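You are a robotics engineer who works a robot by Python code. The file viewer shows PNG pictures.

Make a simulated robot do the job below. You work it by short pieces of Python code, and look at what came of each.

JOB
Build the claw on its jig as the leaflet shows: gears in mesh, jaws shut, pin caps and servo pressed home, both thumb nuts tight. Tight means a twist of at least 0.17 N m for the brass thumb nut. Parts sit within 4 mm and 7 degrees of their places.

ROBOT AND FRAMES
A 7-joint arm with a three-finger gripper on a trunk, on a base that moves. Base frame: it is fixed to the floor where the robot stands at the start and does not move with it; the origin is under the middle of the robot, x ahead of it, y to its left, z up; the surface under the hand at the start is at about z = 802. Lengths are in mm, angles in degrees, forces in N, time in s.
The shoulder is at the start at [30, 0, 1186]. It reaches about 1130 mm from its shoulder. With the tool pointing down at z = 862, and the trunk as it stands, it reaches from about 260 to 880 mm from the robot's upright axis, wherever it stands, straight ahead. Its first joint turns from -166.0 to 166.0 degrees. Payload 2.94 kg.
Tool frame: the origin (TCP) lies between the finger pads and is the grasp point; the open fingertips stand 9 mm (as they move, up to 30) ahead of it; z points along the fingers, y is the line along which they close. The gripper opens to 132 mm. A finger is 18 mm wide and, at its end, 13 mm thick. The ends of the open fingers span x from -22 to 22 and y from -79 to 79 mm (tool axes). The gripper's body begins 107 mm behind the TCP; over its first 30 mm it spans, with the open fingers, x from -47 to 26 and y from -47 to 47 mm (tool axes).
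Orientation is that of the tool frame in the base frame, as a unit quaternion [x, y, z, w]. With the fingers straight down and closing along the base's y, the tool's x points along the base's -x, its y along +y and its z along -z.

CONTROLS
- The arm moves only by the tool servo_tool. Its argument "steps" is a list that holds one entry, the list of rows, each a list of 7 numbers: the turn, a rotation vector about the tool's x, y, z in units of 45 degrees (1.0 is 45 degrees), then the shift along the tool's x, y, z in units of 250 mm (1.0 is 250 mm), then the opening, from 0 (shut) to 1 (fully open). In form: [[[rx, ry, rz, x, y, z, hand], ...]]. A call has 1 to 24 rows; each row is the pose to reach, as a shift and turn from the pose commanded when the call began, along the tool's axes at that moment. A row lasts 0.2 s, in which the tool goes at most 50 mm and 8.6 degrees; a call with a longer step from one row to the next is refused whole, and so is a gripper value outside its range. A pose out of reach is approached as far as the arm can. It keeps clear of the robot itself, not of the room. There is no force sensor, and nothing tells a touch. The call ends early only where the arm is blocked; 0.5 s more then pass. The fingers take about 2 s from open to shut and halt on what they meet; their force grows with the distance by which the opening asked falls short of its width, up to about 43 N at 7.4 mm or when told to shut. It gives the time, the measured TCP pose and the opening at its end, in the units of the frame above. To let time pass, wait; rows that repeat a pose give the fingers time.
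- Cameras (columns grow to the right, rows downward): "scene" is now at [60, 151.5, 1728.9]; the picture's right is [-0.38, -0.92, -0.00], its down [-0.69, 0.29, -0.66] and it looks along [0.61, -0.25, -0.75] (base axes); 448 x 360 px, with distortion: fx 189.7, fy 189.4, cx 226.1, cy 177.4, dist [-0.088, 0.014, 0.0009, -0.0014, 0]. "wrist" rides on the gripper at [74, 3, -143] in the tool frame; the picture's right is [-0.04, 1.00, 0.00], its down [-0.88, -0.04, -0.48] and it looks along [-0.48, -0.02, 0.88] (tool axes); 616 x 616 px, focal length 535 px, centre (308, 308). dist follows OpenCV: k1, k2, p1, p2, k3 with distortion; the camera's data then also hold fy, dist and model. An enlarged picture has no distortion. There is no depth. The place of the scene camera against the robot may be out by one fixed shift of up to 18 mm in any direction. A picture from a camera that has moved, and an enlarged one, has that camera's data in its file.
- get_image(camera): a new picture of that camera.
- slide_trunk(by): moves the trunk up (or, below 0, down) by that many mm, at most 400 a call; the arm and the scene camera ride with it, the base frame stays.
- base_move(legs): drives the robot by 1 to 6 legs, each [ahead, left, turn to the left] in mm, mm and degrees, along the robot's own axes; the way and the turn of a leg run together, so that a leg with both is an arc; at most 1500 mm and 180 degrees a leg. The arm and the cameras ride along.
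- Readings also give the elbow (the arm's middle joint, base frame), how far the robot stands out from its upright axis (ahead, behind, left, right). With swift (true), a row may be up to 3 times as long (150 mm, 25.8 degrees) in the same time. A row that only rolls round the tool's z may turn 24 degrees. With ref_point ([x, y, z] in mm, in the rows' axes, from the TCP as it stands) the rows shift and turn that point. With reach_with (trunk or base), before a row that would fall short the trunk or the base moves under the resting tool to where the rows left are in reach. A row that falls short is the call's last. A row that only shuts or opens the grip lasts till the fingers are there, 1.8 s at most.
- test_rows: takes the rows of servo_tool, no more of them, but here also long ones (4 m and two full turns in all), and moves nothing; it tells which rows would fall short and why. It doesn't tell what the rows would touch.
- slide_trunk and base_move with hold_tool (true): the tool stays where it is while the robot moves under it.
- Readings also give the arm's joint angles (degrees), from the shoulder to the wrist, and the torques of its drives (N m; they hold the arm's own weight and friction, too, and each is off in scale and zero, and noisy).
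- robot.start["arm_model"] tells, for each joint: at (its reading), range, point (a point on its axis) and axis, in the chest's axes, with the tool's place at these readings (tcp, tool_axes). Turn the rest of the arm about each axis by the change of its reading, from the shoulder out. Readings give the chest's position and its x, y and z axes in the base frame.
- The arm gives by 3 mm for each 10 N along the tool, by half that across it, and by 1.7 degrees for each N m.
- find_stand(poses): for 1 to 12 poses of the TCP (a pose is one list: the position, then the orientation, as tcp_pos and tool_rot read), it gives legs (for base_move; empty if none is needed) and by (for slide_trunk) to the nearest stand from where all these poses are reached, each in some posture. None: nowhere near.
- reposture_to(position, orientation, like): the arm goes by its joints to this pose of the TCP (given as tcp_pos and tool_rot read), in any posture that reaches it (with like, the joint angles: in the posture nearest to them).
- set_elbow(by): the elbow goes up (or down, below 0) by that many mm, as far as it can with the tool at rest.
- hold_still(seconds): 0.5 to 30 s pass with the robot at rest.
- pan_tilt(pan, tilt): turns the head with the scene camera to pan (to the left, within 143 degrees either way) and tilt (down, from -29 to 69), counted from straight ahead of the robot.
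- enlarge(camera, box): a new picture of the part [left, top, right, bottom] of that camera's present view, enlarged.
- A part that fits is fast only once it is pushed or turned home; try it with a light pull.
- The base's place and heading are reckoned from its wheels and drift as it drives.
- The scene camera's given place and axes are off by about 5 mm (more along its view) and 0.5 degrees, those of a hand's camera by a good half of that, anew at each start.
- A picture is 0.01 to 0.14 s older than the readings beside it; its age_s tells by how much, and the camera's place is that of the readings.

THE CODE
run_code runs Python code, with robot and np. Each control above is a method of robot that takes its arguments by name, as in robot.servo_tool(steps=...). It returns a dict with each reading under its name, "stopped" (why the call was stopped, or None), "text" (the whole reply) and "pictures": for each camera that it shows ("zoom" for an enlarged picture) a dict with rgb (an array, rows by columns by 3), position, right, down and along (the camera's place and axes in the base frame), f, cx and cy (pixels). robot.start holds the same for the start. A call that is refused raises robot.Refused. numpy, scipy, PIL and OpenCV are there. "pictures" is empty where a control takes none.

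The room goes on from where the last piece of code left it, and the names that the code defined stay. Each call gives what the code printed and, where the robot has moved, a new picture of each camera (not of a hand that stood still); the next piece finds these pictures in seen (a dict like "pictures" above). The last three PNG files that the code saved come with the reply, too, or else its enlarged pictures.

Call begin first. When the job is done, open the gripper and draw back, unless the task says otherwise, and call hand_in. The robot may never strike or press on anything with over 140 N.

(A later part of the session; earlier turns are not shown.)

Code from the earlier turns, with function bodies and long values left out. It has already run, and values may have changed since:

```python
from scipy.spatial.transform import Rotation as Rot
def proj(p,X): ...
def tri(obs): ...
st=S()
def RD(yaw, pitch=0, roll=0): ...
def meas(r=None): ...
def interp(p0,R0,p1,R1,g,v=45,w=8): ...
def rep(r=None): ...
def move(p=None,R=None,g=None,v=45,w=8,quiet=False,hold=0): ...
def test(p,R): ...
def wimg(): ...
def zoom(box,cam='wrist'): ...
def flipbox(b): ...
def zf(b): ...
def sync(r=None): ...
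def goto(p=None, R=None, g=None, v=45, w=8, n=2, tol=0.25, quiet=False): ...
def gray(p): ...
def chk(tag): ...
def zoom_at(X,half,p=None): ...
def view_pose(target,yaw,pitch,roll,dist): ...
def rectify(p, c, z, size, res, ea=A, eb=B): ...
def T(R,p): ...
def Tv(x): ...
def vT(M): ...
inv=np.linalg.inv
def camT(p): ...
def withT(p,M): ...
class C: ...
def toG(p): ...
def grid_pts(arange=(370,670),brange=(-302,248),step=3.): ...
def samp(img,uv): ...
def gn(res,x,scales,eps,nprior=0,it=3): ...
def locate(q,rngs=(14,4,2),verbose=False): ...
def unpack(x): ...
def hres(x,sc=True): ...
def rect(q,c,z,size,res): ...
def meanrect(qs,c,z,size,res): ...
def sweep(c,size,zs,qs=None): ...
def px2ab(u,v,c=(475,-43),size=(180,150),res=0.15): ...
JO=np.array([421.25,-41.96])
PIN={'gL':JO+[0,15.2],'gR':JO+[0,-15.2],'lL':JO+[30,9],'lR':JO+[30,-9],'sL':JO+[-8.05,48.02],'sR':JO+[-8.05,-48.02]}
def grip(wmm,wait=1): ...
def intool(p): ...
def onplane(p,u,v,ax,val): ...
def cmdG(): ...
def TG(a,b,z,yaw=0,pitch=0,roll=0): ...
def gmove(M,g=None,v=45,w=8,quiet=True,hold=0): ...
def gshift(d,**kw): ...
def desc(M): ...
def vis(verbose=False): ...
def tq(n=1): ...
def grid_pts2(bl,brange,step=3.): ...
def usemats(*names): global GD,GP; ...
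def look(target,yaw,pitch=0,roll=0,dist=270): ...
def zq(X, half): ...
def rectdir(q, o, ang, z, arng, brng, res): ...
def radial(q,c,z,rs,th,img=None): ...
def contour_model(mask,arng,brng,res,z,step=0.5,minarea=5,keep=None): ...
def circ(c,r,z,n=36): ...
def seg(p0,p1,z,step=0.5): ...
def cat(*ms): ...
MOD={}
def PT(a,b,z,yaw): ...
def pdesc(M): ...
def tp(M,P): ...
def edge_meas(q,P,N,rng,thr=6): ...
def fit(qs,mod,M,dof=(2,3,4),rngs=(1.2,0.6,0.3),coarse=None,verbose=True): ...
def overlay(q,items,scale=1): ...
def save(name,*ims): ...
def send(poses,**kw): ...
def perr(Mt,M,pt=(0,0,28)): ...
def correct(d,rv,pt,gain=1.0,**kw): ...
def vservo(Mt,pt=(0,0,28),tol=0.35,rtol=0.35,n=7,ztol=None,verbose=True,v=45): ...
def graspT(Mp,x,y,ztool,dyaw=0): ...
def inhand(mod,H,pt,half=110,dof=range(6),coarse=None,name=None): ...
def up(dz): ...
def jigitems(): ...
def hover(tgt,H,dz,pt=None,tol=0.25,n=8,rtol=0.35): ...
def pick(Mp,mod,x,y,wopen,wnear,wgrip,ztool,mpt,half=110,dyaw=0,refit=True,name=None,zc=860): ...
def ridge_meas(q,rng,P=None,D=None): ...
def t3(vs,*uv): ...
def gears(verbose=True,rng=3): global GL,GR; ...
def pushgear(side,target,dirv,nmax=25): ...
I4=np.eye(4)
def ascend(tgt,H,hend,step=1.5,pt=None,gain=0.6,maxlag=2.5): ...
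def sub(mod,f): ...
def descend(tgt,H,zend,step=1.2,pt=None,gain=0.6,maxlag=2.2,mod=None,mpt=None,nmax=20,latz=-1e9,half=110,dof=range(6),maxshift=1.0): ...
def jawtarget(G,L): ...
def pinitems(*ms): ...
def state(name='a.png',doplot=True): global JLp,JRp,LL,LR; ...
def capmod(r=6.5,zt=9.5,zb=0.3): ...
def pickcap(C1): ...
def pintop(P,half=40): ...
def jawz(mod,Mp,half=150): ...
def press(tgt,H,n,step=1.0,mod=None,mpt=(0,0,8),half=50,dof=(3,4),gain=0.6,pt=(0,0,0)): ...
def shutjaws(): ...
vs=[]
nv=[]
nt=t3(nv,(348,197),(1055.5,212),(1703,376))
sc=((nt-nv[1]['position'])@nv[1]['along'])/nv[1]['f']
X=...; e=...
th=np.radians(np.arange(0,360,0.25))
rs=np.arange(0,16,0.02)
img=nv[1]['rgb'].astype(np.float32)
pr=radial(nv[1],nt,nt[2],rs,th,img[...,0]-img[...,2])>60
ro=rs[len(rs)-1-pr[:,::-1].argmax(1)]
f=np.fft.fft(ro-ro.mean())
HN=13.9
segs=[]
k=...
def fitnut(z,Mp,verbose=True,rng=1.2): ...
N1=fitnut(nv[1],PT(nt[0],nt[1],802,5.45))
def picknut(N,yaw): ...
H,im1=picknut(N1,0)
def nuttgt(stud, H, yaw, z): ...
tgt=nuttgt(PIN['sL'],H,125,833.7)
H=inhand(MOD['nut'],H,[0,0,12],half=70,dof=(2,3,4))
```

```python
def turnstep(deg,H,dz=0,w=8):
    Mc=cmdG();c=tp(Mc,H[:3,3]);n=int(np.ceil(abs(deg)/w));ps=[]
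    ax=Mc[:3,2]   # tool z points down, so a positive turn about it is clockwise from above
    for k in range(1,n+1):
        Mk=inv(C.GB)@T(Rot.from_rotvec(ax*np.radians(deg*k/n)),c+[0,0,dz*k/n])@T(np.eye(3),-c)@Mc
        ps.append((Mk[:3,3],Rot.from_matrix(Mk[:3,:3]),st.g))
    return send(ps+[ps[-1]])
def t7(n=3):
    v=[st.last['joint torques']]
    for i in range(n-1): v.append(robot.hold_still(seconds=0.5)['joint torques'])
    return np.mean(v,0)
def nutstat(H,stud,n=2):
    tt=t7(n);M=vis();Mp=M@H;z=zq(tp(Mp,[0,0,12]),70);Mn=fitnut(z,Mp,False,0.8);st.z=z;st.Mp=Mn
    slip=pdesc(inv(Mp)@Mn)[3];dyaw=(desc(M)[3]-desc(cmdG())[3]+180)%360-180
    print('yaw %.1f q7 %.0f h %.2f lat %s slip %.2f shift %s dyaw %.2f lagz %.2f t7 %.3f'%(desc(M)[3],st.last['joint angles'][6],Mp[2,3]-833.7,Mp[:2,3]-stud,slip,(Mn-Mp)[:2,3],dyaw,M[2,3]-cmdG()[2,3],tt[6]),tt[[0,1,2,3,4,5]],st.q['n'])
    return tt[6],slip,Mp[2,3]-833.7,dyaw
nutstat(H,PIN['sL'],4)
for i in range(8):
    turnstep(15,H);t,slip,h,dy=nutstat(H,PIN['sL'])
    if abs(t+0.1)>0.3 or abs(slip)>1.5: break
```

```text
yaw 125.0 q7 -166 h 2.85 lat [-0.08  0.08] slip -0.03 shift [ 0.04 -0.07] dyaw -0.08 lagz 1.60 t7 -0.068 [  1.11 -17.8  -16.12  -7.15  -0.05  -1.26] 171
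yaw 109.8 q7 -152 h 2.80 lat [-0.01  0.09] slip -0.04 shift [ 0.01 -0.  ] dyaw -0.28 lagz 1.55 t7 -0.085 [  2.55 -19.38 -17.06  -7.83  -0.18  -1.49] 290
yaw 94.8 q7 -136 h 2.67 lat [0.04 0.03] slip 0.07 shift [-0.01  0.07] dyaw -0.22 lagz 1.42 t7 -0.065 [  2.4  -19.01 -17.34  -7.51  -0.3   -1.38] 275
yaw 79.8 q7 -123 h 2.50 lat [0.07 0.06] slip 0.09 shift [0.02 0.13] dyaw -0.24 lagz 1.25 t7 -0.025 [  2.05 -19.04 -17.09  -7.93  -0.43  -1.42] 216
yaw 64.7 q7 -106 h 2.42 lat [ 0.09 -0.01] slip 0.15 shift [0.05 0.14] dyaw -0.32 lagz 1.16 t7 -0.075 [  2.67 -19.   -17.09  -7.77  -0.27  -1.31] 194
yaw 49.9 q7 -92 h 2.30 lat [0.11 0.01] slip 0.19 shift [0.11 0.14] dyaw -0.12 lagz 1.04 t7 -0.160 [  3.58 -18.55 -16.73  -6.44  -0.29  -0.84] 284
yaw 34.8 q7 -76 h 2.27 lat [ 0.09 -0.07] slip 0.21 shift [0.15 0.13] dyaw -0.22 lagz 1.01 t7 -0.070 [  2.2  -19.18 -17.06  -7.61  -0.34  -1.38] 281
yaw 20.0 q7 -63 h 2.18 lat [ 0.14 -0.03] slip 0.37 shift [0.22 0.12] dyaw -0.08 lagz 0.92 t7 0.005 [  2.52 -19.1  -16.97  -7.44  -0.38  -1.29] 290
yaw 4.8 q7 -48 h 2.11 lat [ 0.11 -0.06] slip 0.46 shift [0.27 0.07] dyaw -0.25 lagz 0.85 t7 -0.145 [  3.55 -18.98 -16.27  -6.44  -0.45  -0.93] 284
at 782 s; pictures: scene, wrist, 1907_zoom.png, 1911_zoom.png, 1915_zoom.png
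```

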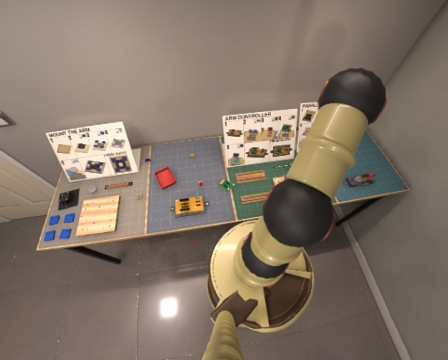

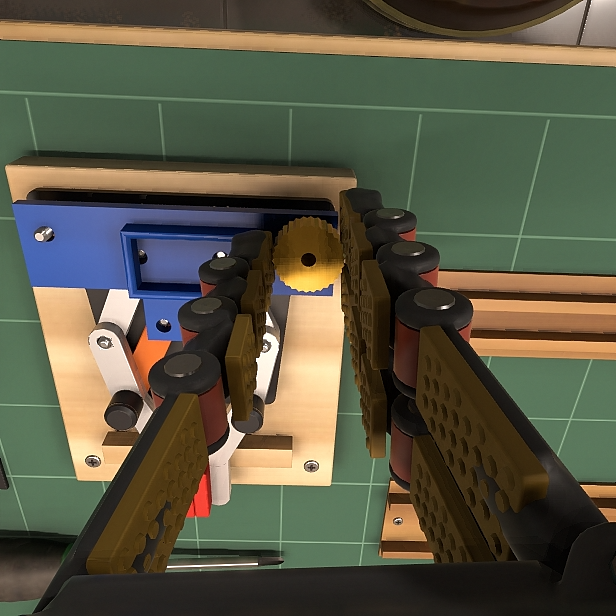

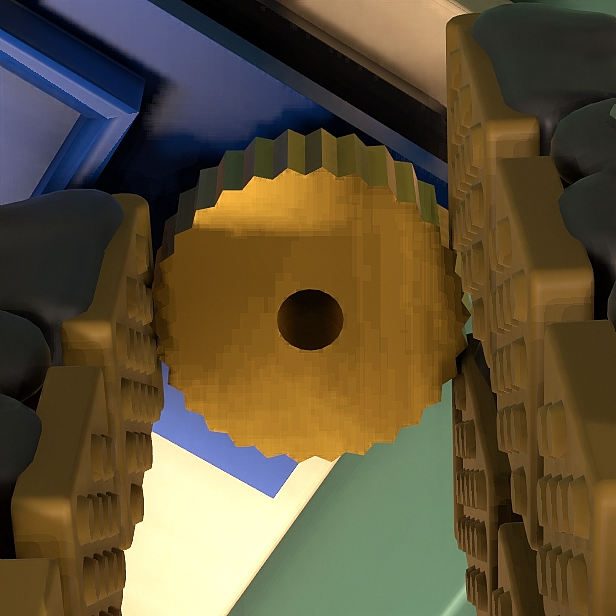

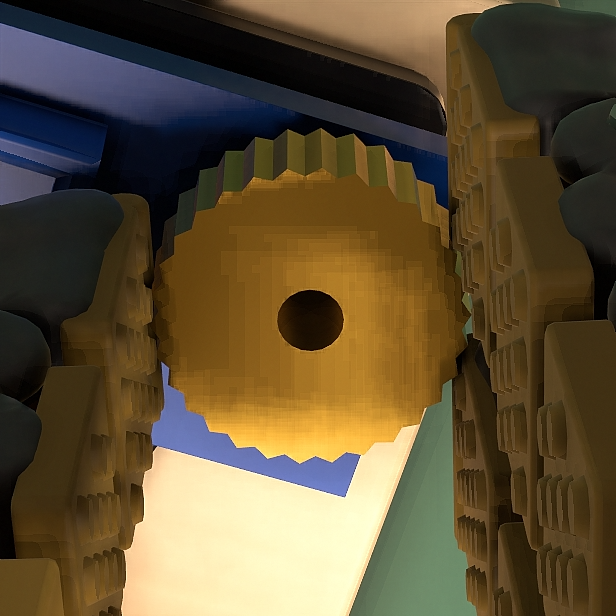

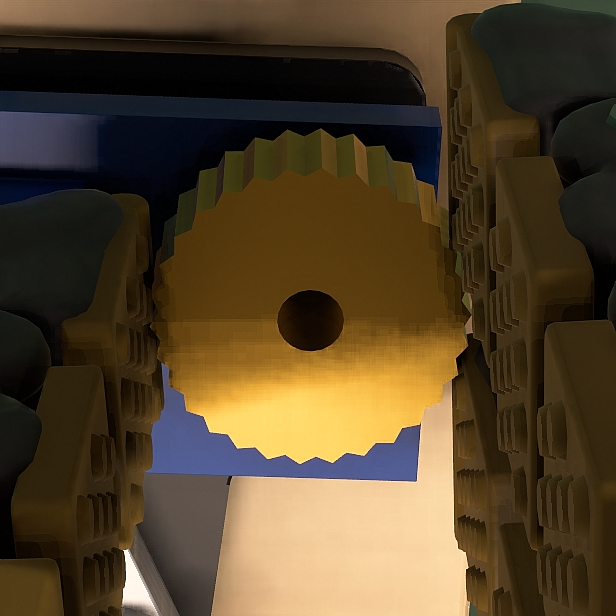

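```python
gshift([0.3,0.6,0],hold=1)
for i in range(10):
    if st.last['joint angles'][6]>146: break
    turnstep(20,H,-0.11);t,slip,h,dy=nutstat(H,PIN['sL'])
    if abs(t+0.1)>0.25 or abs(slip)>2.5: break
save('a.png',st.z['rgb'])
```

```text
yaw -15.1 q7 -26 h 2.04 lat [ 0.13 -0.07] slip 0.52 shift [ 0.26 -0.05] dyaw -0.16 lagz 0.90 t7 -0.115 [  0.77 -18.75 -16.4   -6.88   0.08  -1.02] 316
yaw -35.1 q7 -6 h 1.96 lat [ 0.16 -0.17] slip 0.66 shift [ 0.23 -0.13] dyaw -0.13 lagz 0.92 t7 -0.080 [  1.54 -18.39 -15.78  -5.97  -0.09  -0.64] 387
yaw -55.2 q7 14 h 1.93 lat [ 0.1 -0.2] slip 0.70 shift [ 0.16 -0.19] dyaw -0.24 lagz 1.00 t7 -0.185 [  2.17 -18.7  -15.75  -5.88  -0.03  -0.78] 362
yaw -75.0 q7 32 h 1.81 lat [ 0.12 -0.21] slip 0.73 shift [ 0.11 -0.21] dyaw -0.04 lagz 0.98 t7 -0.040 [  3.5  -18.77 -16.27  -6.73  -0.43  -0.99] 266
yaw -95.2 q7 53 h 1.79 lat [ 0.1  -0.21] slip 0.85 shift [ 0.01 -0.22] dyaw -0.29 lagz 1.08 t7 -0.115 [  1.9  -18.78 -15.87  -5.98  -0.08  -0.77] 219
yaw -115.1 q7 73 h 1.69 lat [ 0.06 -0.25] slip 0.91 shift [-0.06 -0.19] dyaw -0.14 lagz 1.09 t7 -0.085 [  1.96 -18.64 -16.49  -6.22  -0.08  -0.76] 196
yaw -135.3 q7 94 h 1.60 lat [ 0.03 -0.27] slip 0.98 shift [-0.11 -0.15] dyaw -0.38 lagz 1.10 t7 -0.075 [  0.98 -19.12 -16.98  -6.91  -0.03  -1.05] 164
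yaw -154.8 q7 113 h 1.44 lat [-0.06 -0.15] slip 1.02 shift [-0.19 -0.08] dyaw 0.12 lagz 1.06 t7 -0.155 [  1.86 -19.03 -16.32  -6.38  -0.02  -0.77] 155
yaw -175.2 q7 134 h 1.40 lat [-0.12 -0.09] slip 1.04 shift [-0.2  -0.01] dyaw -0.25 lagz 1.14 t7 -0.105 [  1.29 -18.81 -16.86  -7.12   0.06  -1.02] 135
yaw 164.9 q7 154 h 1.35 lat [-0.15 -0.01] slip 1.15 shift [-0.21  0.07] dyaw -0.12 lagz 1.19 t7 -0.165 [  1.02 -18.93 -16.51  -6.97   0.05  -1.06] 158
at 797 s; pictures: scene, wrist, a.png
```

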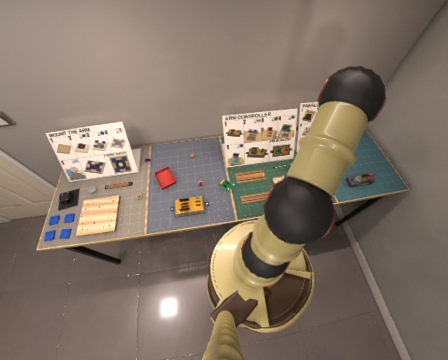

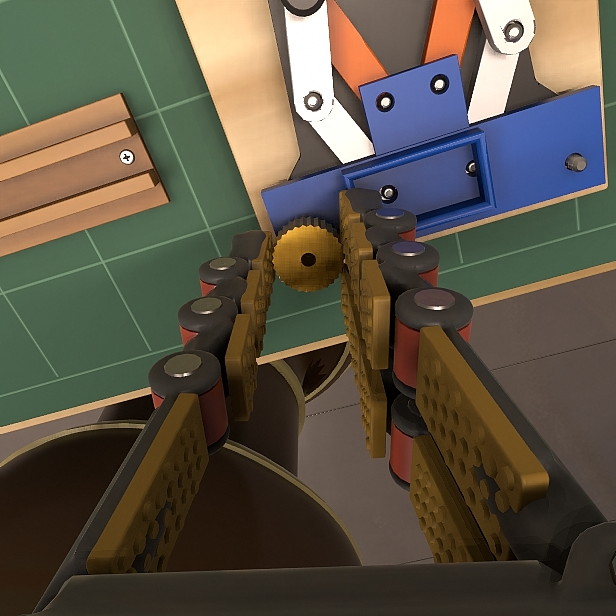

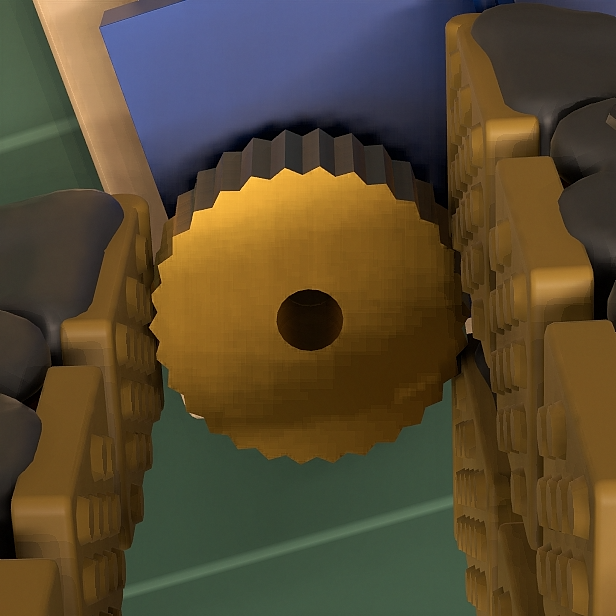

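```python
def nutz(stud,Mn):
    # height of the nut from its picture, given that it is on the stud
    Mn=Mn.copy();Mn[:2,3]=stud;Mn[:3,:3]=PT(0,0,0,pdesc(Mn)[3])[:3,:3]
    z=zq(tp(Mn,[0,0,12]),70);Mf=fitnut(z,Mn,False,1.2)
    top=tp(Mf,[0,0,HN]);o=z['position'];d=top-o;s=(stud-o[:2])@d[:2]/(d[:2]@d[:2]);X=o+s*d
    Mf[:3,3]=X-[0,0,HN];st.z=z;return Mf
def regrip(stud,H,yaw=125,wg=19.5):
    Mn=st.Mp.copy()
    grip(35,1);gshift([0,0,4],v=2,hold=1);vis();Ma=nutz(stud,Mn)
    cur=desc(cmdG())[3];back=(yaw-cur)%360
    turnstep(-back,H,0,w=8.4)
    vis();Mn=nutz(stud,Ma);print('nut h',Ma[2,3]-833.7,Mn[2,3]-833.7,'turned %.1f'%(pdesc(inv(Ma)@Mn)[3]))
    zt=max((Ma[2,3]+Mn[2,3])/2+HN-4.6,843.6)+28.9
    Mg=graspT(PT(*stud,0,yaw),0,-0.45,zt);vservo(Mg,tol=0.35,n=6,ztol=0.4,v=3)
    print(grip(wg,2));M=vis();Mn=nutz(stud,Mn);H=inv(M)@Mn;print('H',pdesc(H));st.Mp=Mn
    return H
def stroke(stud,H,step=20,lim=0.2,pitch=1.1):
    s0=None
    for i in range(40):
        if st.last['joint angles'][6]>166-step: return False
        turnstep(step,H,-pitch*step/360);t,slip,h,dy=nutstat(H,stud)
        if abs(t+0.1)>lim or (s0 is not None and abs(slip-s0)>1.0) or h<-0.8: return True
        s0=slip
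H=regrip(PIN['sL'],H)
tight=stroke(PIN['sL'],H,20);print(tight);save('a.png',st.z['rgb'])
```

```text
nut h 2.1985456776782257 2.1672720240618446 turned 0.1
servo it 2 err [ 0.3   0.09 -0.39] [-0.19  0.02  0.16] at [413.51   6.31 874.48 124.84   0.02   0.19] n 187
24.1
H [ -0.43   0.6   37.87 134.    -0.04  -0.15]
yaw 104.9 q7 -145 h 2.20 lat [-0.02 -0.11] slip 0.00 shift [ 0.02 -0.02] dyaw -0.36 lagz -0.38 t7 -0.110 [  0.35 -18.71 -15.07  -4.31   0.15   0.25] 296
yaw 85.1 q7 -126 h 2.10 lat [-0.04 -0.03] slip 0.07 shift [ 0.05 -0.03] dyaw -0.18 lagz -0.41 t7 -0.120 [  1.91 -18.28 -15.75  -4.59  -0.11   0.21] 224
yaw 65.1 q7 -106 h 1.99 lat [-0.   -0.01] slip 0.09 shift [ 0.04 -0.04] dyaw -0.14 lagz -0.47 t7 -0.160 [  2.37 -18.97 -15.21  -4.6   -0.08   0.08] 189
yaw 45.2 q7 -86 h 1.90 lat [ 0.03 -0.04] slip 0.08 shift [ 0.01 -0.02] dyaw -0.02 lagz -0.49 t7 -0.080 [  1.05 -19.38 -16.45  -6.21  -0.08  -0.54] 282
yaw 24.9 q7 -67 h 1.84 lat [0.11 0.03] slip 0.19 shift [ 0.04 -0.02] dyaw -0.38 lagz -0.50 t7 -0.065 [  3.15 -19.35 -15.89  -5.58  -0.46  -0.4 ] 274
yaw 4.7 q7 -47 h 1.84 lat [0.07 0.04] slip 0.25 shift [ 0.05 -0.04] dyaw -0.53 lagz -0.44 t7 -0.115 [  2.18 -20.05 -16.38  -4.86  -0.18   0.1 ] 283
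yaw -14.9 q7 -27 h 1.79 lat [ 0.1  -0.02] slip 0.31 shift [ 0.05 -0.02] dyaw -0.16 lagz -0.43 t7 -0.060 [  3.48 -19.09 -16.16  -5.69  -0.43  -0.27] 315
yaw -34.9 q7 -8 h 1.73 lat [ 0.11 -0.05] slip 0.35 shift [ 0.06 -0.03] dyaw -0.17 lagz -0.43 t7 -0.115 [  4.03 -19.89 -16.88  -5.65  -0.4   -0.18] 385
yaw -54.9 q7 12 h 1.69 lat [ 0.11 -0.03] slip 0.35 shift [ 0.04 -0.04] dyaw -0.09 lagz -0.41 t7 -0.105 [  4.05 -18.97 -16.51  -5.8   -0.44  -0.33] 359
yaw -74.8 q7 32 h 1.67 lat [ 0.12 -0.05] slip 0.35 shift [ 0.01 -0.03] dyaw -0.02 lagz -0.37 t7 -0.085 [  3.73 -19.18 -16.46  -5.8   -0.36  -0.43] 262
yaw -94.9 q7 53 h 1.64 lat [ 0.12 -0.12] slip 0.36 shift [-0.03 -0.02] dyaw -0.14 lagz -0.33 t7 -0.030 [  2.14 -19.42 -15.93  -5.05  -0.24  -0.18] 218
yaw -114.9 q7 72 h 1.55 lat [ 0.09 -0.14] slip 0.35 shift [-0.    0.01] dyaw -0.14 lagz -0.36 t7 -0.020 [  3.07 -18.75 -15.19  -3.93  -0.39   0.4 ] 195
yaw -135.2 q7 93 h 1.47 lat [ 0.06 -0.16] slip 0.34 shift [0.02 0.06] dyaw -0.46 lagz -0.38 t7 -0.015 [  2.91 -19.32 -15.23  -3.96  -0.42   0.27] 165
yaw -155.0 q7 113 h 1.40 lat [-0.02 -0.18] slip 0.39 shift [0.07 0.08] dyaw -0.28 lagz -0.39 t7 -0.155 [  2.71 -18.73 -15.1   -3.67  -0.24   0.43] 154
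yaw -175.2 q7 134 h 1.36 lat [-0.12 -0.16] slip 0.41 shift [0.11 0.08] dyaw -0.46 lagz -0.36 t7 -0.080 [  2.27 -18.96 -15.64  -4.45  -0.21   0.14] 135
yaw 164.8 q7 154 h 1.34 lat [-0.15 -0.12] slip 0.51 shift [0.15 0.04] dyaw -0.44 lagz -0.32 t7 -0.065 [  2.25 -19.31 -15.33  -4.18  -0.11   0.1 ] 153
False
at 834 s; pictures: scene, wrist, a.png
```

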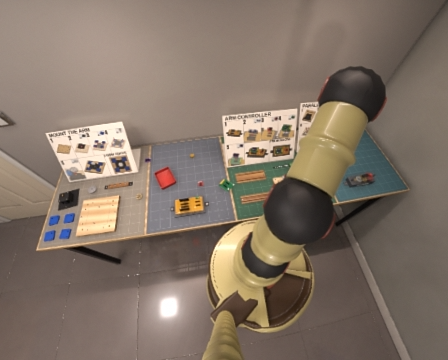

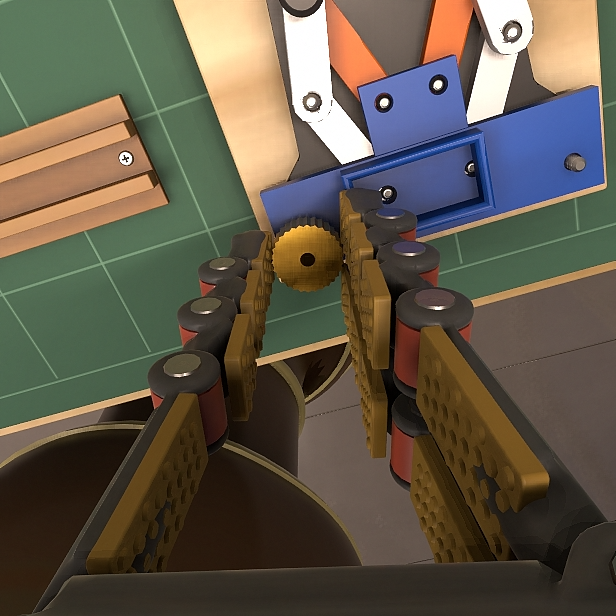

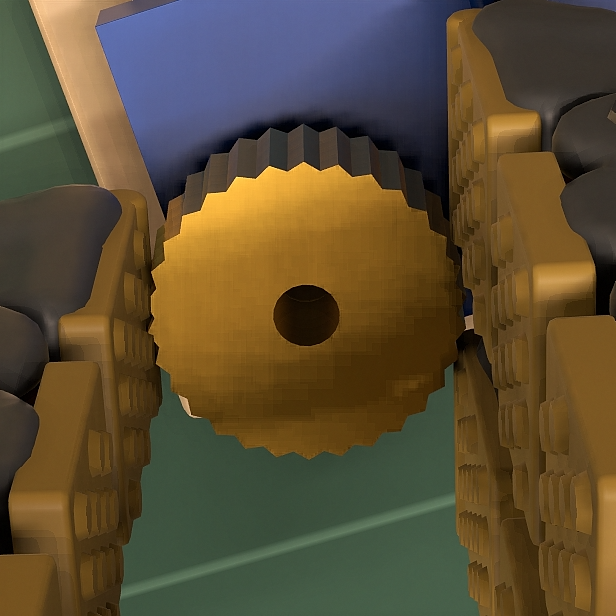

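```python
def stroke(stud,H,lim=0.17,pitch=0.9,hfine=0.55):
    s0=None;h=st.Mp[2,3]-833.7
    for i in range(80):
        step=24 if h>hfine else 8
        if st.last['joint angles'][6]>167-step: return False
        turnstep(step,H,-pitch*step/360);t,slip,h,dy=nutstat(H,stud)
        if abs(t+0.1)>lim or (s0 is not None and abs(slip-s0)>1.0) or h<-0.9: return True
        s0=slip
H=regrip(PIN['sL'],H)
tight=stroke(PIN['sL'],H);print(tight);save('a.png',st.z['rgb'])
```

```text
nut h 1.491762383846094 1.4587627097931772 turned -0.0
servo it 4 err [-0.07  0.01 -0.32] [-0.11  0.15  0.04] at [413.82   6.42 873.7  124.96   0.15   0.11] n 189
24.0
H [ 0.35  0.58 37.87 94.02 -0.15 -0.14]
yaw 100.8 q7 -142 h 1.48 lat [-0.04 -0.03] slip 0.05 shift [-0.01 -0.01] dyaw -0.22 lagz -1.54 t7 -0.105 [  1.12 -20.71 -18.02  -6.94  -0.06  -0.52] 301
yaw 76.7 q7 -117 h 1.34 lat [-0.06 -0.03] slip 0.19 shift [-0.03 -0.  ] dyaw -0.30 lagz -1.62 t7 -0.085 [  0.88 -20.95 -17.84  -7.3   -0.1   -0.52] 226
yaw 52.9 q7 -94 h 1.24 lat [-0.06 -0.01] slip 0.24 shift [ 0.01 -0.03] dyaw -0.09 lagz -1.65 t7 -0.145 [  2.24 -20.53 -16.69  -5.34  -0.11  -0.01] 279
yaw 28.8 q7 -70 h 1.24 lat [-0.01 -0.01] slip 0.28 shift [-0.02 -0.01] dyaw -0.14 lagz -1.59 t7 -0.050 [  1.27 -20.21 -17.76  -6.42  -0.08  -0.2 ] 270
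yaw 4.6 q7 -46 h 1.21 lat [ 0.01 -0.02] slip 0.32 shift [-0.02  0.02] dyaw -0.37 lagz -1.57 t7 -0.100 [  2.72 -20.38 -17.81  -6.8   -0.23  -0.48] 286
yaw -19.3 q7 -22 h 1.17 lat [ 0.04 -0.01] slip 0.37 shift [-0.01  0.02] dyaw -0.24 lagz -1.55 t7 -0.120 [  1.97 -20.23 -16.72  -5.21  -0.04   0.08] 316
yaw -43.2 q7 1 h 1.10 lat [ 0.06 -0.05] slip 0.38 shift [0.   0.03] dyaw -0.20 lagz -1.56 t7 -0.105 [  2.08 -20.61 -16.7   -5.06  -0.14  -0.02] 369
yaw -67.4 q7 26 h 1.11 lat [ 0.06 -0.08] slip 0.42 shift [0.02 0.03] dyaw -0.36 lagz -1.49 t7 -0.055 [  2.12 -20.64 -16.51  -5.11  -0.21  -0.04] 291
yaw -91.5 q7 48 h 1.04 lat [ 0.02 -0.03] slip 0.52 shift [0.05 0.04] dyaw -0.44 lagz -1.50 t7 -0.255 [  3.71 -20.27 -17.05  -5.92  -0.48  -0.26] 223
yaw -115.2 q7 73 h 0.93 lat [ 0.03 -0.11] slip 0.68 shift [0.05 0.04] dyaw -0.14 lagz -1.55 t7 -0.065 [  2.29 -19.09 -16.    -5.38  -0.22  -0.2 ] 193
yaw -139.1 q7 97 h 0.83 lat [ 0.04 -0.1 ] slip 0.74 shift [0.07 0.02] dyaw -0.08 lagz -1.59 t7 -0.160 [  2.33 -18.63 -16.16  -5.12  -0.12   0.06] 158
yaw -163.2 q7 121 h 0.73 lat [-0.03 -0.08] slip 0.89 shift [0.1  0.02] dyaw -0.15 lagz -1.63 t7 -0.095 [  1.91 -19.09 -16.18  -4.97  -0.25  -0.04] 139
yaw 172.5 q7 146 h 0.72 lat [-0.06 -0.05] slip 0.90 shift [ 0.1  -0.03] dyaw -0.48 lagz -1.58 t7 -0.170 [  2.1  -19.05 -15.2   -4.73  -0.17  -0.04] 154
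False
at 867 s; pictures: scene, wrist, a.png
```

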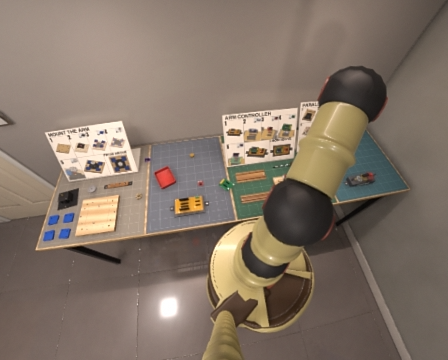

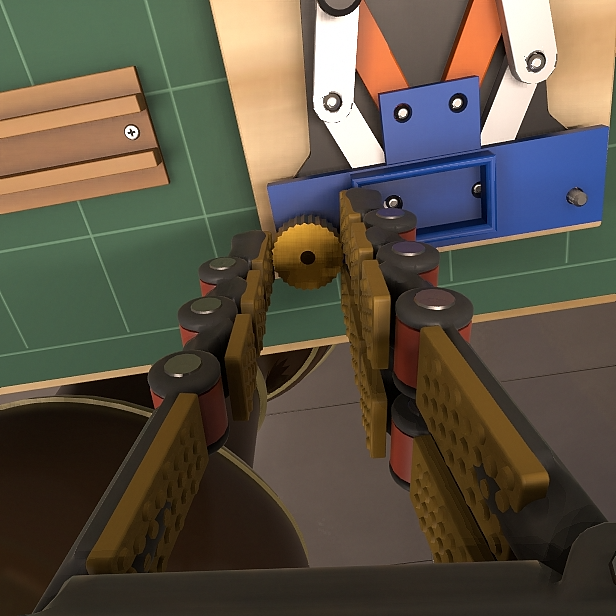

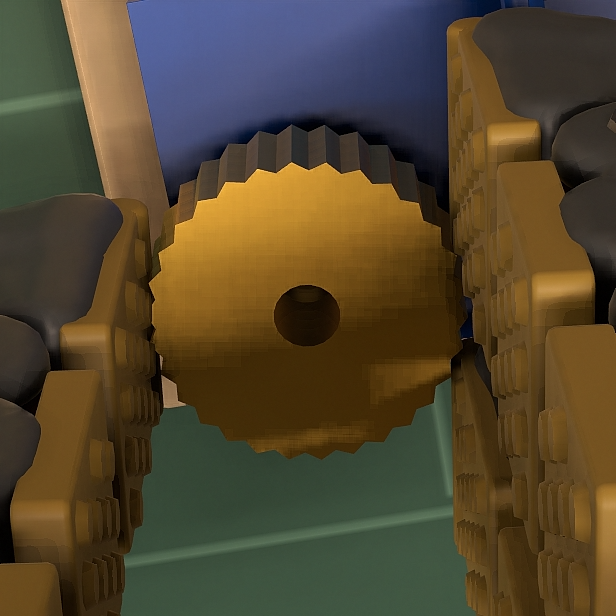

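```python
def stroke(stud,H,lim=0.2,pitch=0.8,hfine=0.5):
    s0=None;h=st.Mp[2,3]-833.7
    for i in range(80):
        step=24 if h>hfine else 8
        if st.last['joint angles'][6]>167-step: return False
        turnstep(step,H,-pitch*step/360);t,slip,h,dy=nutstat(H,stud)
        if abs(t+0.1)>lim or (s0 is not None and abs(slip-s0)>1.0) or h<-0.9: return True
        s0=slip
H=regrip(PIN['sL'],H)
tight=stroke(PIN['sL'],H);print(tight);save('a.png',st.z['rgb'])
```

```text
nut h 0.8452257112443249 0.7571780957164265 turned 0.0
servo it 6 err [-0.1   0.41  0.09] [-0.21 -0.31  0.28] at [414.06   5.98 872.61 124.72  -0.31   0.21] n 185
24.2
H [ 0.45  0.55 37.71 45.88 -0.19  0.24]
yaw 100.9 q7 -141 h 0.80 lat [ 0.01 -0.08] slip -0.05 shift [-0.01 -0.  ] dyaw -0.09 lagz -2.11 t7 -0.095 [  0.98 -20.74 -18.11  -7.2   -0.01  -0.52] 301
yaw 76.8 q7 -117 h 0.69 lat [-0.02 -0.09] slip -0.07 shift [-0.01  0.02] dyaw -0.19 lagz -2.18 t7 -0.210 [  1.2  -21.   -18.14  -7.26  -0.11  -0.6 ] 226
yaw 52.8 q7 -93 h 0.62 lat [-0.06 -0.16] slip -0.07 shift [0.01 0.04] dyaw -0.20 lagz -2.19 t7 -0.025 [  1.54 -20.58 -18.26  -7.46  -0.05  -0.55] 278
yaw 28.8 q7 -69 h 0.63 lat [-0.11 -0.15] slip -0.09 shift [0.01 0.04] dyaw -0.24 lagz -2.13 t7 -0.120 [  0.79 -20.81 -18.26  -7.46  -0.03  -0.54] 269
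yaw 4.8 q7 -46 h 0.68 lat [-0.14 -0.16] slip -0.10 shift [0.04 0.03] dyaw -0.18 lagz -2.02 t7 -0.230 [  2.17 -20.77 -18.46  -7.76  -0.29  -0.98] 282
yaw -19.3 q7 -22 h 0.63 lat [-0.14 -0.08] slip -0.11 shift [0.05 0.02] dyaw -0.25 lagz -2.02 t7 -0.085 [  2.18 -19.85 -17.98  -7.75  -0.09  -1.1 ] 311
yaw -43.4 q7 3 h 0.51 lat [-0.21 -0.04] slip -0.16 shift [ 0.04 -0.02] dyaw -0.35 lagz -2.09 t7 -0.160 [  2.46 -20.48 -18.02  -7.67  -0.29  -1.22] 367
yaw -67.4 q7 26 h 0.53 lat [-0.14  0.01] slip -0.26 shift [0.01 0.01] dyaw -0.40 lagz -2.02 t7 -0.015 [  2.85 -20.45 -17.66  -7.15  -0.38  -1.2 ] 281
yaw -91.4 q7 52 h 0.47 lat [-0.15 -0.04] slip -0.29 shift [ 0.02 -0.01] dyaw -0.37 lagz -2.02 t7 -0.105 [  3.54 -20.52 -17.83  -6.54  -0.27  -0.46] 220
yaw -99.1 q7 58 h 0.46 lat [-0.13  0.03] slip -0.30 shift [0.02 0.01] dyaw -0.14 lagz -2.01 t7 -0.120 [  3.77 -20.84 -17.71  -7.04  -0.34  -0.43] 224
yaw -107.2 q7 66 h 0.44 lat [-0.12  0.03] slip -0.26 shift [0.02 0.02] dyaw -0.15 lagz -2.02 t7 -0.065 [  2.05 -20.59 -17.36  -5.67  -0.18  -0.2 ] 205
yaw -115.2 q7 74 h 0.37 lat [-0.09  0.  ] slip -0.32 shift [0.02 0.01] dyaw -0.17 lagz -2.07 t7 -0.020 [  2.17 -19.09 -15.84  -5.28  -0.34  -0.14] 194
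yaw -123.1 q7 82 h 0.32 lat [-0.02  0.04] slip -0.24 shift [0.04 0.02] dyaw -0.12 lagz -2.10 t7 -0.070 [  3.62 -18.84 -16.21  -5.8   -0.36  -0.27] 165
yaw -131.1 q7 90 h 0.29 lat [-0.02  0.02] slip -0.23 shift [0.04 0.03] dyaw -0.10 lagz -2.11 t7 -0.015 [  2.06 -18.88 -15.88  -5.39  -0.46  -0.17] 160
yaw -139.3 q7 99 h 0.27 lat [-0.04 -0.02] slip -0.22 shift [0.05 0.03] dyaw -0.33 lagz -2.12 t7 -0.095 [  1.77 -18.93 -15.73  -4.96  -0.18  -0.03] 155
yaw -147.3 q7 106 h 0.24 lat [-0.03 -0.01] slip -0.21 shift [0.06 0.03] dyaw -0.33 lagz -2.13 t7 -0.075 [  1.98 -19.24 -15.83  -4.78  -0.28  -0.14] 154
yaw -155.3 q7 114 h 0.23 lat [-0.01  0.01] slip -0.19 shift [0.07 0.03] dyaw -0.29 lagz -2.13 t7 -0.055 [  2.41 -18.74 -15.96  -5.12  -0.11  -0.03] 151
yaw -163.3 q7 122 h 0.22 lat [-0.    0.01] slip -0.17 shift [0.08 0.03] dyaw -0.33 lagz -2.12 t7 -0.065 [  2.13 -19.04 -16.02  -5.08  -0.13  -0.01] 139
yaw -171.4 q7 130 h 0.20 lat [0.01 0.01] slip -0.14 shift [0.09 0.02] dyaw -0.42 lagz -2.11 t7 -0.125 [  2.07 -18.89 -15.86  -4.67  -0.07  -0.07] 135
yaw -179.2 q7 138 h 0.20 lat [-0.02 -0.04] slip -0.13 shift [0.09 0.01] dyaw -0.17 lagz -2.10 t7 -0.085 [  1.38 -20.51 -17.43  -6.58  -0.14  -0.43] 135
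yaw 172.9 q7 146 h 0.20 lat [-0.02 -0.03] slip -0.11 shift [ 0.09 -0.  ] dyaw -0.12 lagz -2.08 t7 -0.135 [  2.5  -20.14 -16.98  -5.41  -0.12  -0.07] 150
yaw 164.9 q7 154 h 0.18 lat [-0.01 -0.03] slip -0.10 shift [ 0.1  -0.01] dyaw -0.09 lagz -2.09 t7 -0.025 [  2.5  -20.06 -16.97  -5.62  -0.19   0.01] 155
yaw 156.8 q7 162 h 0.17 lat [0.02 0.04] slip 0.03 shift [ 0.08 -0.1 ] dyaw -0.16 lagz -2.07 t7 -0.140 [  0.56 -20.08 -16.22  -4.54  -0.07   0.24] 173
False
at 911 s; pictures: scene, wrist, a.png
```

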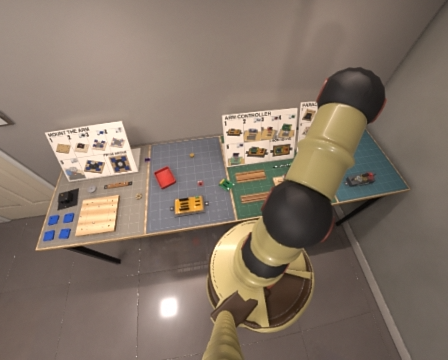

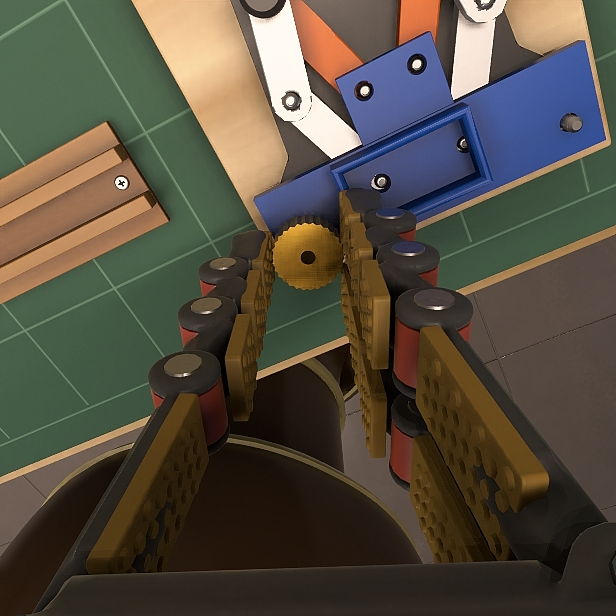

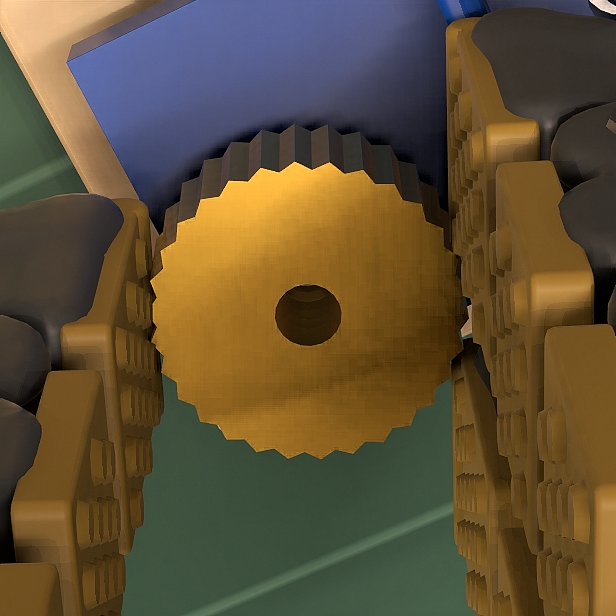

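```python
H=regrip(PIN['sL'],H)
tight=stroke(PIN['sL'],H);print(tight);save('a.png',st.z['rgb'])
```

```text
nut h 0.08101691864544591 0.030332842238522062 turned 0.0
servo it 6 err [-0.34 -0.13  0.83] [-0.18  0.02 -0.23] at [414.14   6.53 871.67 125.23   0.02   0.18] n 186
23.8
H [-0.12  0.62 38.57 15.89 -0.29  0.01]
yaw 117.3 q7 -158 h 0.05 lat [-0.03 -0.03] slip -0.01 shift [-0.  0.] dyaw 0.00 lagz -1.28 t7 -0.160 [  1.18 -19.92 -16.88  -6.71   0.09  -0.65] 203
yaw 109.0 q7 -150 h 0.02 lat [-0.01 -0.1 ] slip -0.03 shift [0.   0.01] dyaw -0.25 lagz -1.29 t7 -0.210 [  1.14 -19.93 -16.94  -6.58   0.03  -0.76] 287
yaw 101.1 q7 -142 h 0.01 lat [-0.01 -0.08] slip -0.06 shift [-0.01  0.01] dyaw -0.23 lagz -1.29 t7 -0.100 [  1.05 -19.84 -16.88  -6.73   0.06  -0.61] 301
yaw 93.1 q7 -134 h 0.01 lat [ 0.01 -0.07] slip -0.07 shift [-0.01  0.02] dyaw -0.15 lagz -1.26 t7 -0.165 [  0.97 -19.84 -17.05  -6.8    0.07  -0.67] 268
yaw 85.2 q7 -127 h -0.08 lat [-0.   -0.04] slip -0.08 shift [-0.01  0.03] dyaw -0.06 lagz -1.34 t7 -0.100 [  1.23 -19.79 -17.2   -6.46   0.14  -0.72] 223
yaw 77.2 q7 -119 h -0.13 lat [ 0.01 -0.03] slip -0.09 shift [-0.    0.03] dyaw -0.06 lagz -1.37 t7 -0.160 [  0.93 -19.97 -16.96  -6.54   0.08  -0.78] 225
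yaw 69.0 q7 -111 h -0.20 lat [ 0.03 -0.02] slip -0.08 shift [0.   0.03] dyaw -0.28 lagz -1.42 t7 -0.145 [  1.1  -19.91 -16.89  -6.92   0.11  -0.79] 173
yaw 61.0 q7 -103 h -0.25 lat [ 0.01 -0.03] slip -0.07 shift [0.01 0.02] dyaw -0.26 lagz -1.45 t7 -0.070 [  1.19 -20.04 -17.2   -6.65  -0.02  -0.75] 219
yaw 53.1 q7 -94 h -0.27 lat [-0.   -0.05] slip -0.04 shift [-0.    0.03] dyaw -0.18 lagz -1.45 t7 -0.115 [  0.24 -20.07 -17.65  -7.67   0.33  -1.09] 279
yaw 45.1 q7 -86 h -0.26 lat [-0.02 -0.04] slip 0.02 shift [0.   0.02] dyaw -0.17 lagz -1.43 t7 -0.095 [  0.9  -20.31 -17.15  -7.06   0.04  -0.86] 281
yaw 37.3 q7 -78 h -0.26 lat [-0.04 -0.04] slip 0.02 shift [0.   0.01] dyaw -0.02 lagz -1.42 t7 -0.080 [  1.04 -19.71 -17.16  -6.97   0.    -0.72] 288
yaw 29.1 q7 -71 h -0.27 lat [ 0.03 -0.01] slip 0.07 shift [0.01 0.  ] dyaw -0.19 lagz -1.41 t7 -0.055 [  0.51 -19.81 -16.92  -7.26  -0.06  -0.82] 272
yaw 21.2 q7 -62 h -0.27 lat [-0.02 -0.01] slip 0.12 shift [-0.01  0.01] dyaw -0.10 lagz -1.39 t7 -0.065 [  0.34 -20.37 -18.02  -7.89   0.19  -1.15] 271
yaw 13.2 q7 -55 h -0.29 lat [0.02 0.  ] slip 0.20 shift [-0.01 -0.01] dyaw -0.06 lagz -1.39 t7 -0.115 [  0.75 -20.11 -17.3   -6.99   0.13  -0.81] 269
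yaw 4.9 q7 -46 h -0.32 lat [ 0.05 -0.04] slip 0.29 shift [-0.01 -0.02] dyaw -0.41 lagz -1.40 t7 -0.055 [  1.34 -19.96 -17.42  -7.37   0.01  -0.84] 283
yaw -2.8 q7 -38 h -0.30 lat [ 0.01 -0.05] slip 0.30 shift [-0.02  0.01] dyaw -0.08 lagz -1.37 t7 -0.125 [  2.57 -20.75 -18.38  -7.82  -0.09  -0.83] 306
yaw -10.7 q7 -30 h -0.31 lat [-0.01 -0.01] slip 0.33 shift [-0.03 -0.  ] dyaw -0.02 lagz -1.36 t7 -0.055 [  1.27 -20.8  -18.29  -7.24   0.05  -0.63] 300
yaw -19.0 q7 -22 h -0.32 lat [-0. -0.] slip 0.38 shift [-0.05  0.  ] dyaw -0.31 lagz -1.35 t7 -0.075 [  1.1  -21.53 -17.96  -6.95   0.14  -0.79] 302
yaw -26.9 q7 -15 h -0.33 lat [ 0.   -0.01] slip 0.57 shift [-0.07  0.04] dyaw -0.18 lagz -1.34 t7 -0.005 [  2.24 -21.89 -18.3   -7.65  -0.16  -1.04] 322
yaw -34.7 q7 -6 h -0.38 lat [ 0.08 -0.06] slip 0.90 shift [-0.1   0.02] dyaw -0.03 lagz -1.37 t7 -0.110 [  0.95 -20.6  -17.27  -6.84   0.11  -0.92] 373
yaw -42.7 q7 1 h -0.41 lat [ 0.14 -0.09] slip 1.02 shift [-0.1   0.04] dyaw -0.04 lagz -1.39 t7 0.020 [  1.23 -20.04 -17.18  -7.53   0.12  -0.89] 367
yaw -50.9 q7 9 h -0.41 lat [ 0.11 -0.08] slip 1.13 shift [-0.13  0.07] dyaw -0.22 lagz -1.37 t7 -0.005 [  1.05 -19.51 -16.99  -6.79   0.12  -0.73] 350
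yaw -59.1 q7 18 h -0.49 lat [ 0.14 -0.28] slip 2.20 shift [-0.1   0.19] dyaw -0.39 lagz -1.43 t7 -0.040 [  0.86 -20.21 -17.3   -6.89   0.12  -0.88] 328
True
at 953 s; pictures: scene, wrist, a.png
```

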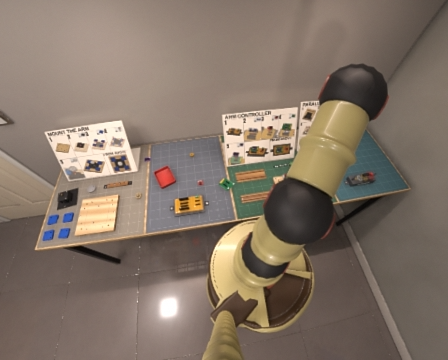

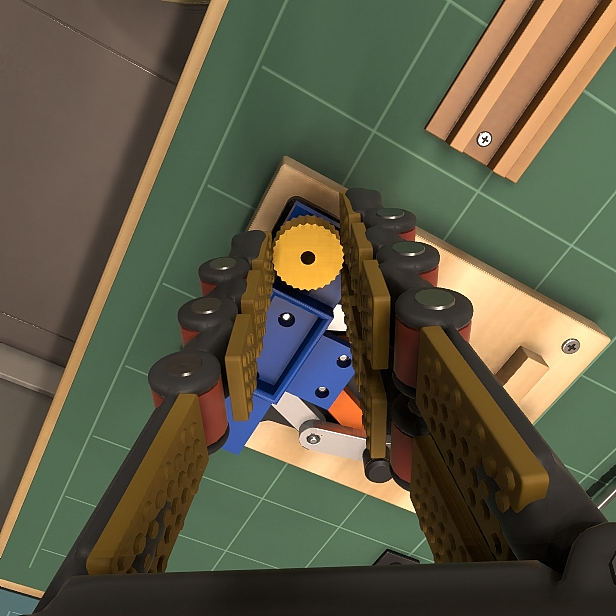

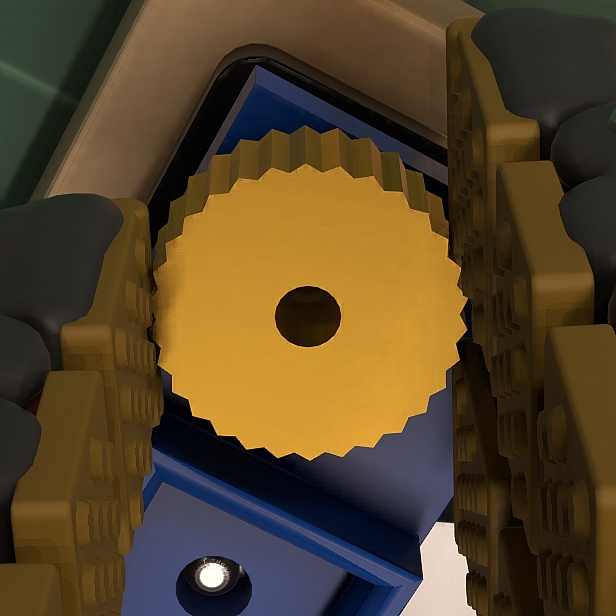

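```python
print(grip(0,2));M=vis();Mn=nutz(PIN['sL'],st.Mp);H=inv(M)@Mn;print(pdesc(H))
t,slip,h,dy=nutstat(H,PIN['sL'],8);s0=slip
for i in range(12):
    turnstep(5,H,-0.01);t,slip,h,dy=nutstat(H,PIN['sL'],6)
    if t+0.11>0.36 or abs(slip-s0)>2.5: break
    s0=slip
save('a.png',st.z['rgb'])
```

```text
23.8
[ 0.19  0.59 38.13 13.73  0.12  0.09]
yaw -59.1 q7 18 h -0.07 lat [-0.05 -0.02] slip -0.03 shift [ 0.01 -0.  ] dyaw -0.36 lagz -1.45 t7 -0.084 [  1.18 -19.22 -16.48  -6.63   0.05  -0.83] 327
yaw -63.7 q7 22 h -0.03 lat [-0.04  0.  ] slip 0.07 shift [0. 0.] dyaw -0.02 lagz -1.40 t7 -0.028 [  1.23 -21.78 -18.3   -7.14   0.1   -0.59] 288
yaw -68.7 q7 27 h -0.05 lat [-0.05  0.01] slip 0.12 shift [0.02 0.  ] dyaw -0.01 lagz -1.41 t7 -0.015 [  2.01 -20.62 -16.66  -5.43  -0.1    0.03] 268
yaw -73.8 q7 32 h -0.06 lat [ 0.02 -0.16] slip 1.11 shift [-0.02  0.14] dyaw -0.14 lagz -1.42 t7 -0.077 [  2.12 -19.68 -16.08  -4.97  -0.09   0.15] 256
yaw -78.9 q7 36 h -0.03 lat [ 0.01 -0.2 ] slip 1.46 shift [-0.01  0.19] dyaw -0.23 lagz -1.37 t7 -0.043 [  2.22 -20.01 -16.21  -4.98  -0.11   0.24] 244
yaw -84.0 q7 42 h -0.02 lat [-0.   -0.19] slip 1.50 shift [-0.02  0.2 ] dyaw -0.25 lagz -1.36 t7 -0.040 [  1.14 -20.8  -17.61  -6.82   0.08  -0.55] 245
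yaw -89.0 q7 47 h -0.00 lat [-0.01 -0.2 ] slip 1.64 shift [-0.    0.22] dyaw -0.28 lagz -1.33 t7 -0.060 [  0.98 -21.14 -18.    -7.24   0.12  -0.73] 236
yaw -94.0 q7 52 h -0.07 lat [-0.03 -0.23] slip 1.81 shift [0.03 0.21] dyaw -0.25 lagz -1.38 t7 -0.082 [  0.46 -19.48 -15.24  -4.39   0.28   0.08] 215
yaw -98.9 q7 57 h -0.07 lat [-0.07 -0.23] slip 1.91 shift [0.06 0.2 ] dyaw -0.20 lagz -1.37 t7 -0.028 [  2.02 -19.84 -16.09  -4.91  -0.07   0.16] 222
yaw -104.0 q7 63 h -0.08 lat [-0.06 -0.23] slip 2.19 shift [0.06 0.17] dyaw -0.28 lagz -1.37 t7 -0.017 [ -0.26 -20.29 -16.42  -5.31   0.31  -0.03] 219
yaw -108.9 q7 68 h -0.11 lat [-0.1  -0.23] slip 2.29 shift [0.09 0.17] dyaw -0.20 lagz -1.40 t7 -0.007 [  2.11 -19.81 -16.08  -4.89  -0.03   0.23] 197
yaw -114.0 q7 73 h -0.15 lat [-0.1  -0.24] slip 2.46 shift [0.09 0.15] dyaw -0.27 lagz -1.43 t7 0.003 [  0.8  -20.   -15.6   -4.06   0.14   0.43] 193
yaw -119.1 q7 77 h -0.17 lat [-0.   -0.11] slip 2.96 shift [0.07 0.09] dyaw -0.35 lagz -1.43 t7 0.030 [  0.43 -19.88 -15.74  -4.05   0.2    0.49] 187
at 995 s; pictures: scene, wrist, a.png
```

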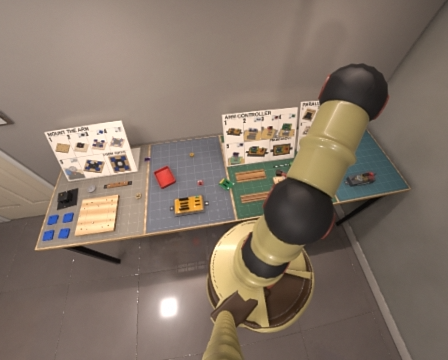

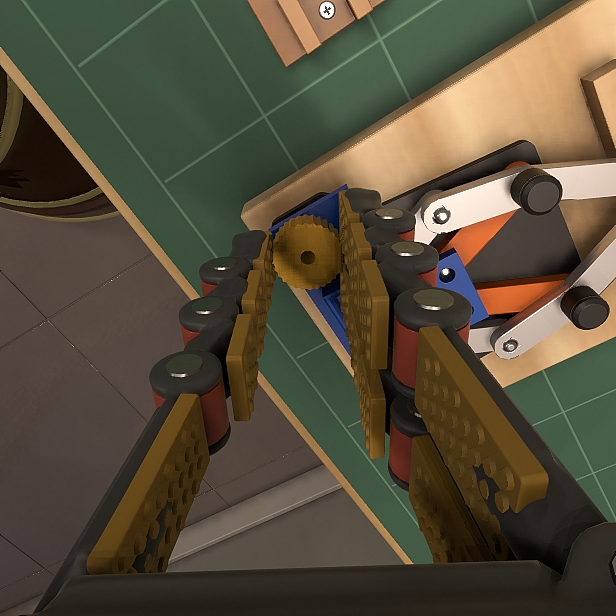

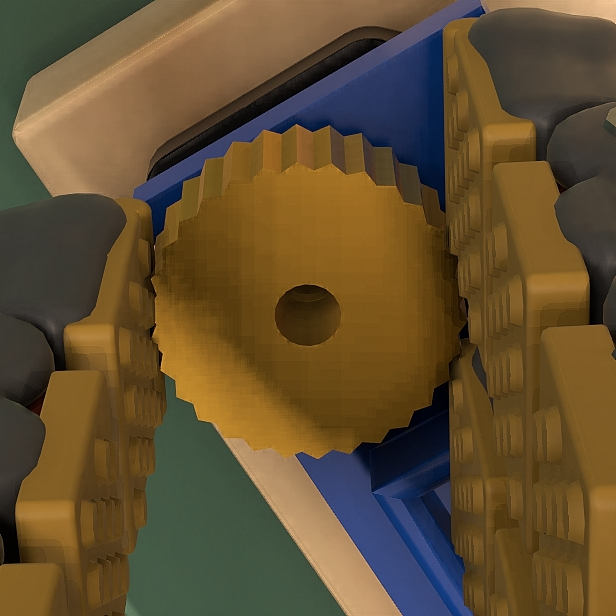

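```python
def tighten(stud,H,step=5,tmax=0.36,n=20,ns=5):
    s0=None
    for i in range(n):
        if st.last['joint angles'][6]>167-step: return 'range'
        turnstep(step,H,0);t,slip,h,dy=nutstat(H,stud,ns)
        if t+0.1>tmax: return 'torque'
        if s0 is not None and abs((slip-s0+6)%12-6)>step*0.6: return 'slip'
        s0=slip
M=vis();Mn=nutz(PIN['sL'],st.Mp);H=inv(M)@Mn
print(tighten(PIN['sL'],H));save('a.png',st.z['rgb'])
```

```text
yaw -124.1 q7 84 h -0.26 lat [ 0.05 -0.04] slip 0.44 shift [-0.04 -0.04] dyaw -0.43 lagz -1.45 t7 0.026 [ -0.18 -20.17 -16.31  -5.07   0.37   0.03] 160
yaw -128.7 q7 89 h -0.27 lat [ 0.04 -0.04] slip 0.63 shift [-0.06 -0.05] dyaw 0.05 lagz -1.47 t7 0.000 [ -0.17 -19.04 -15.57  -5.17   0.35  -0.07] 148
yaw -133.8 q7 93 h -0.25 lat [0.06 0.04] slip 1.16 shift [-0.09 -0.07] dyaw -0.12 lagz -1.44 t7 -0.010 [ -0.34 -20.07 -16.06  -5.12   0.38   0.19] 165
yaw -138.8 q7 98 h -0.26 lat [0.04 0.01] slip 1.25 shift [-0.1  -0.05] dyaw -0.11 lagz -1.45 t7 0.034 [  1.15 -19.39 -16.35  -6.23   0.09  -0.49] 157
yaw -143.8 q7 103 h -0.27 lat [0.05 0.01] slip 1.59 shift [-0.1  -0.04] dyaw -0.11 lagz -1.47 t7 0.054 [ -0.32 -19.76 -16.52  -5.78   0.34  -0.48] 162
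yaw -148.9 q7 109 h -0.30 lat [0.16 0.03] slip 2.19 shift [-0.18 -0.09] dyaw -0.20 lagz -1.50 t7 -0.004 [ -0.37 -21.01 -17.31  -6.27   0.47  -0.54] 152
yaw -154.0 q7 114 h -0.30 lat [0.17 0.05] slip 2.48 shift [-0.22 -0.08] dyaw -0.28 lagz -1.49 t7 0.020 [ -0.5  -19.83 -16.4   -5.95   0.44  -0.46] 152
yaw -158.9 q7 118 h -0.33 lat [0.26 0.04] slip 2.90 shift [-0.26 -0.08] dyaw -0.18 lagz -1.52 t7 0.064 [ -0.16 -19.87 -16.41  -6.35   0.43  -0.61] 146
yaw -163.9 q7 124 h -0.31 lat [0.21 0.  ] slip 3.08 shift [-0.27 -0.06] dyaw -0.24 lagz -1.51 t7 0.046 [ -0.33 -19.52 -16.32  -6.08   0.45  -0.52] 140
yaw -168.9 q7 129 h -0.32 lat [ 0.35 -0.02] slip 3.70 shift [-0.35 -0.06] dyaw -0.23 lagz -1.52 t7 0.068 [ -0.21 -19.72 -16.89  -6.18   0.43  -0.67] 136
yaw -173.9 q7 134 h -0.30 lat [ 0.34 -0.04] slip 4.05 shift [-0.38 -0.03] dyaw -0.22 lagz -1.50 t7 0.072 [ -0.28 -19.81 -16.46  -6.21   0.48  -0.59] 132
yaw -178.9 q7 139 h -0.29 lat [ 0.32 -0.06] slip 4.43 shift [-0.41 -0.02] dyaw -0.21 lagz -1.49 t7 0.076 [ -0.26 -19.51 -16.32  -5.83   0.41  -0.47] 137
yaw 176.1 q7 144 h -0.30 lat [ 0.37 -0.1 ] slip 4.96 shift [-0.43  0.01] dyaw -0.18 lagz -1.50 t7 0.106 [ -0.15 -19.76 -16.07  -5.88   0.44  -0.59] 147
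yaw 171.2 q7 149 h -0.31 lat [ 0.37 -0.11] slip -6.62 shift [-0.47  0.05] dyaw -0.11 lagz -1.51 t7 0.058 [ -0.38 -19.49 -15.95  -5.68   0.44  -0.38] 149
yaw 165.9 q7 154 h -0.28 lat [ 0.44 -0.15] slip -6.01 shift [-0.48  0.09] dyaw -0.39 lagz -1.48 t7 0.072 [ -0.26 -20.7  -16.59  -5.77   0.38  -0.34] 154
yaw 161.2 q7 159 h -0.28 lat [ 0.39 -0.17] slip -5.90 shift [-0.47  0.14] dyaw -0.06 lagz -1.48 t7 0.108 [ -0.18 -20.11 -16.71  -5.63   0.53  -0.13] 163
yaw 156.1 q7 164 h -0.28 lat [ 0.44 -0.21] slip -5.63 shift [-0.47  0.19] dyaw -0.22 lagz -1.47 t7 0.026 [ -0.41 -19.51 -16.09  -5.92   0.52  -0.37] 172
range
at 1039 s; pictures: scene, wrist, a.png
```

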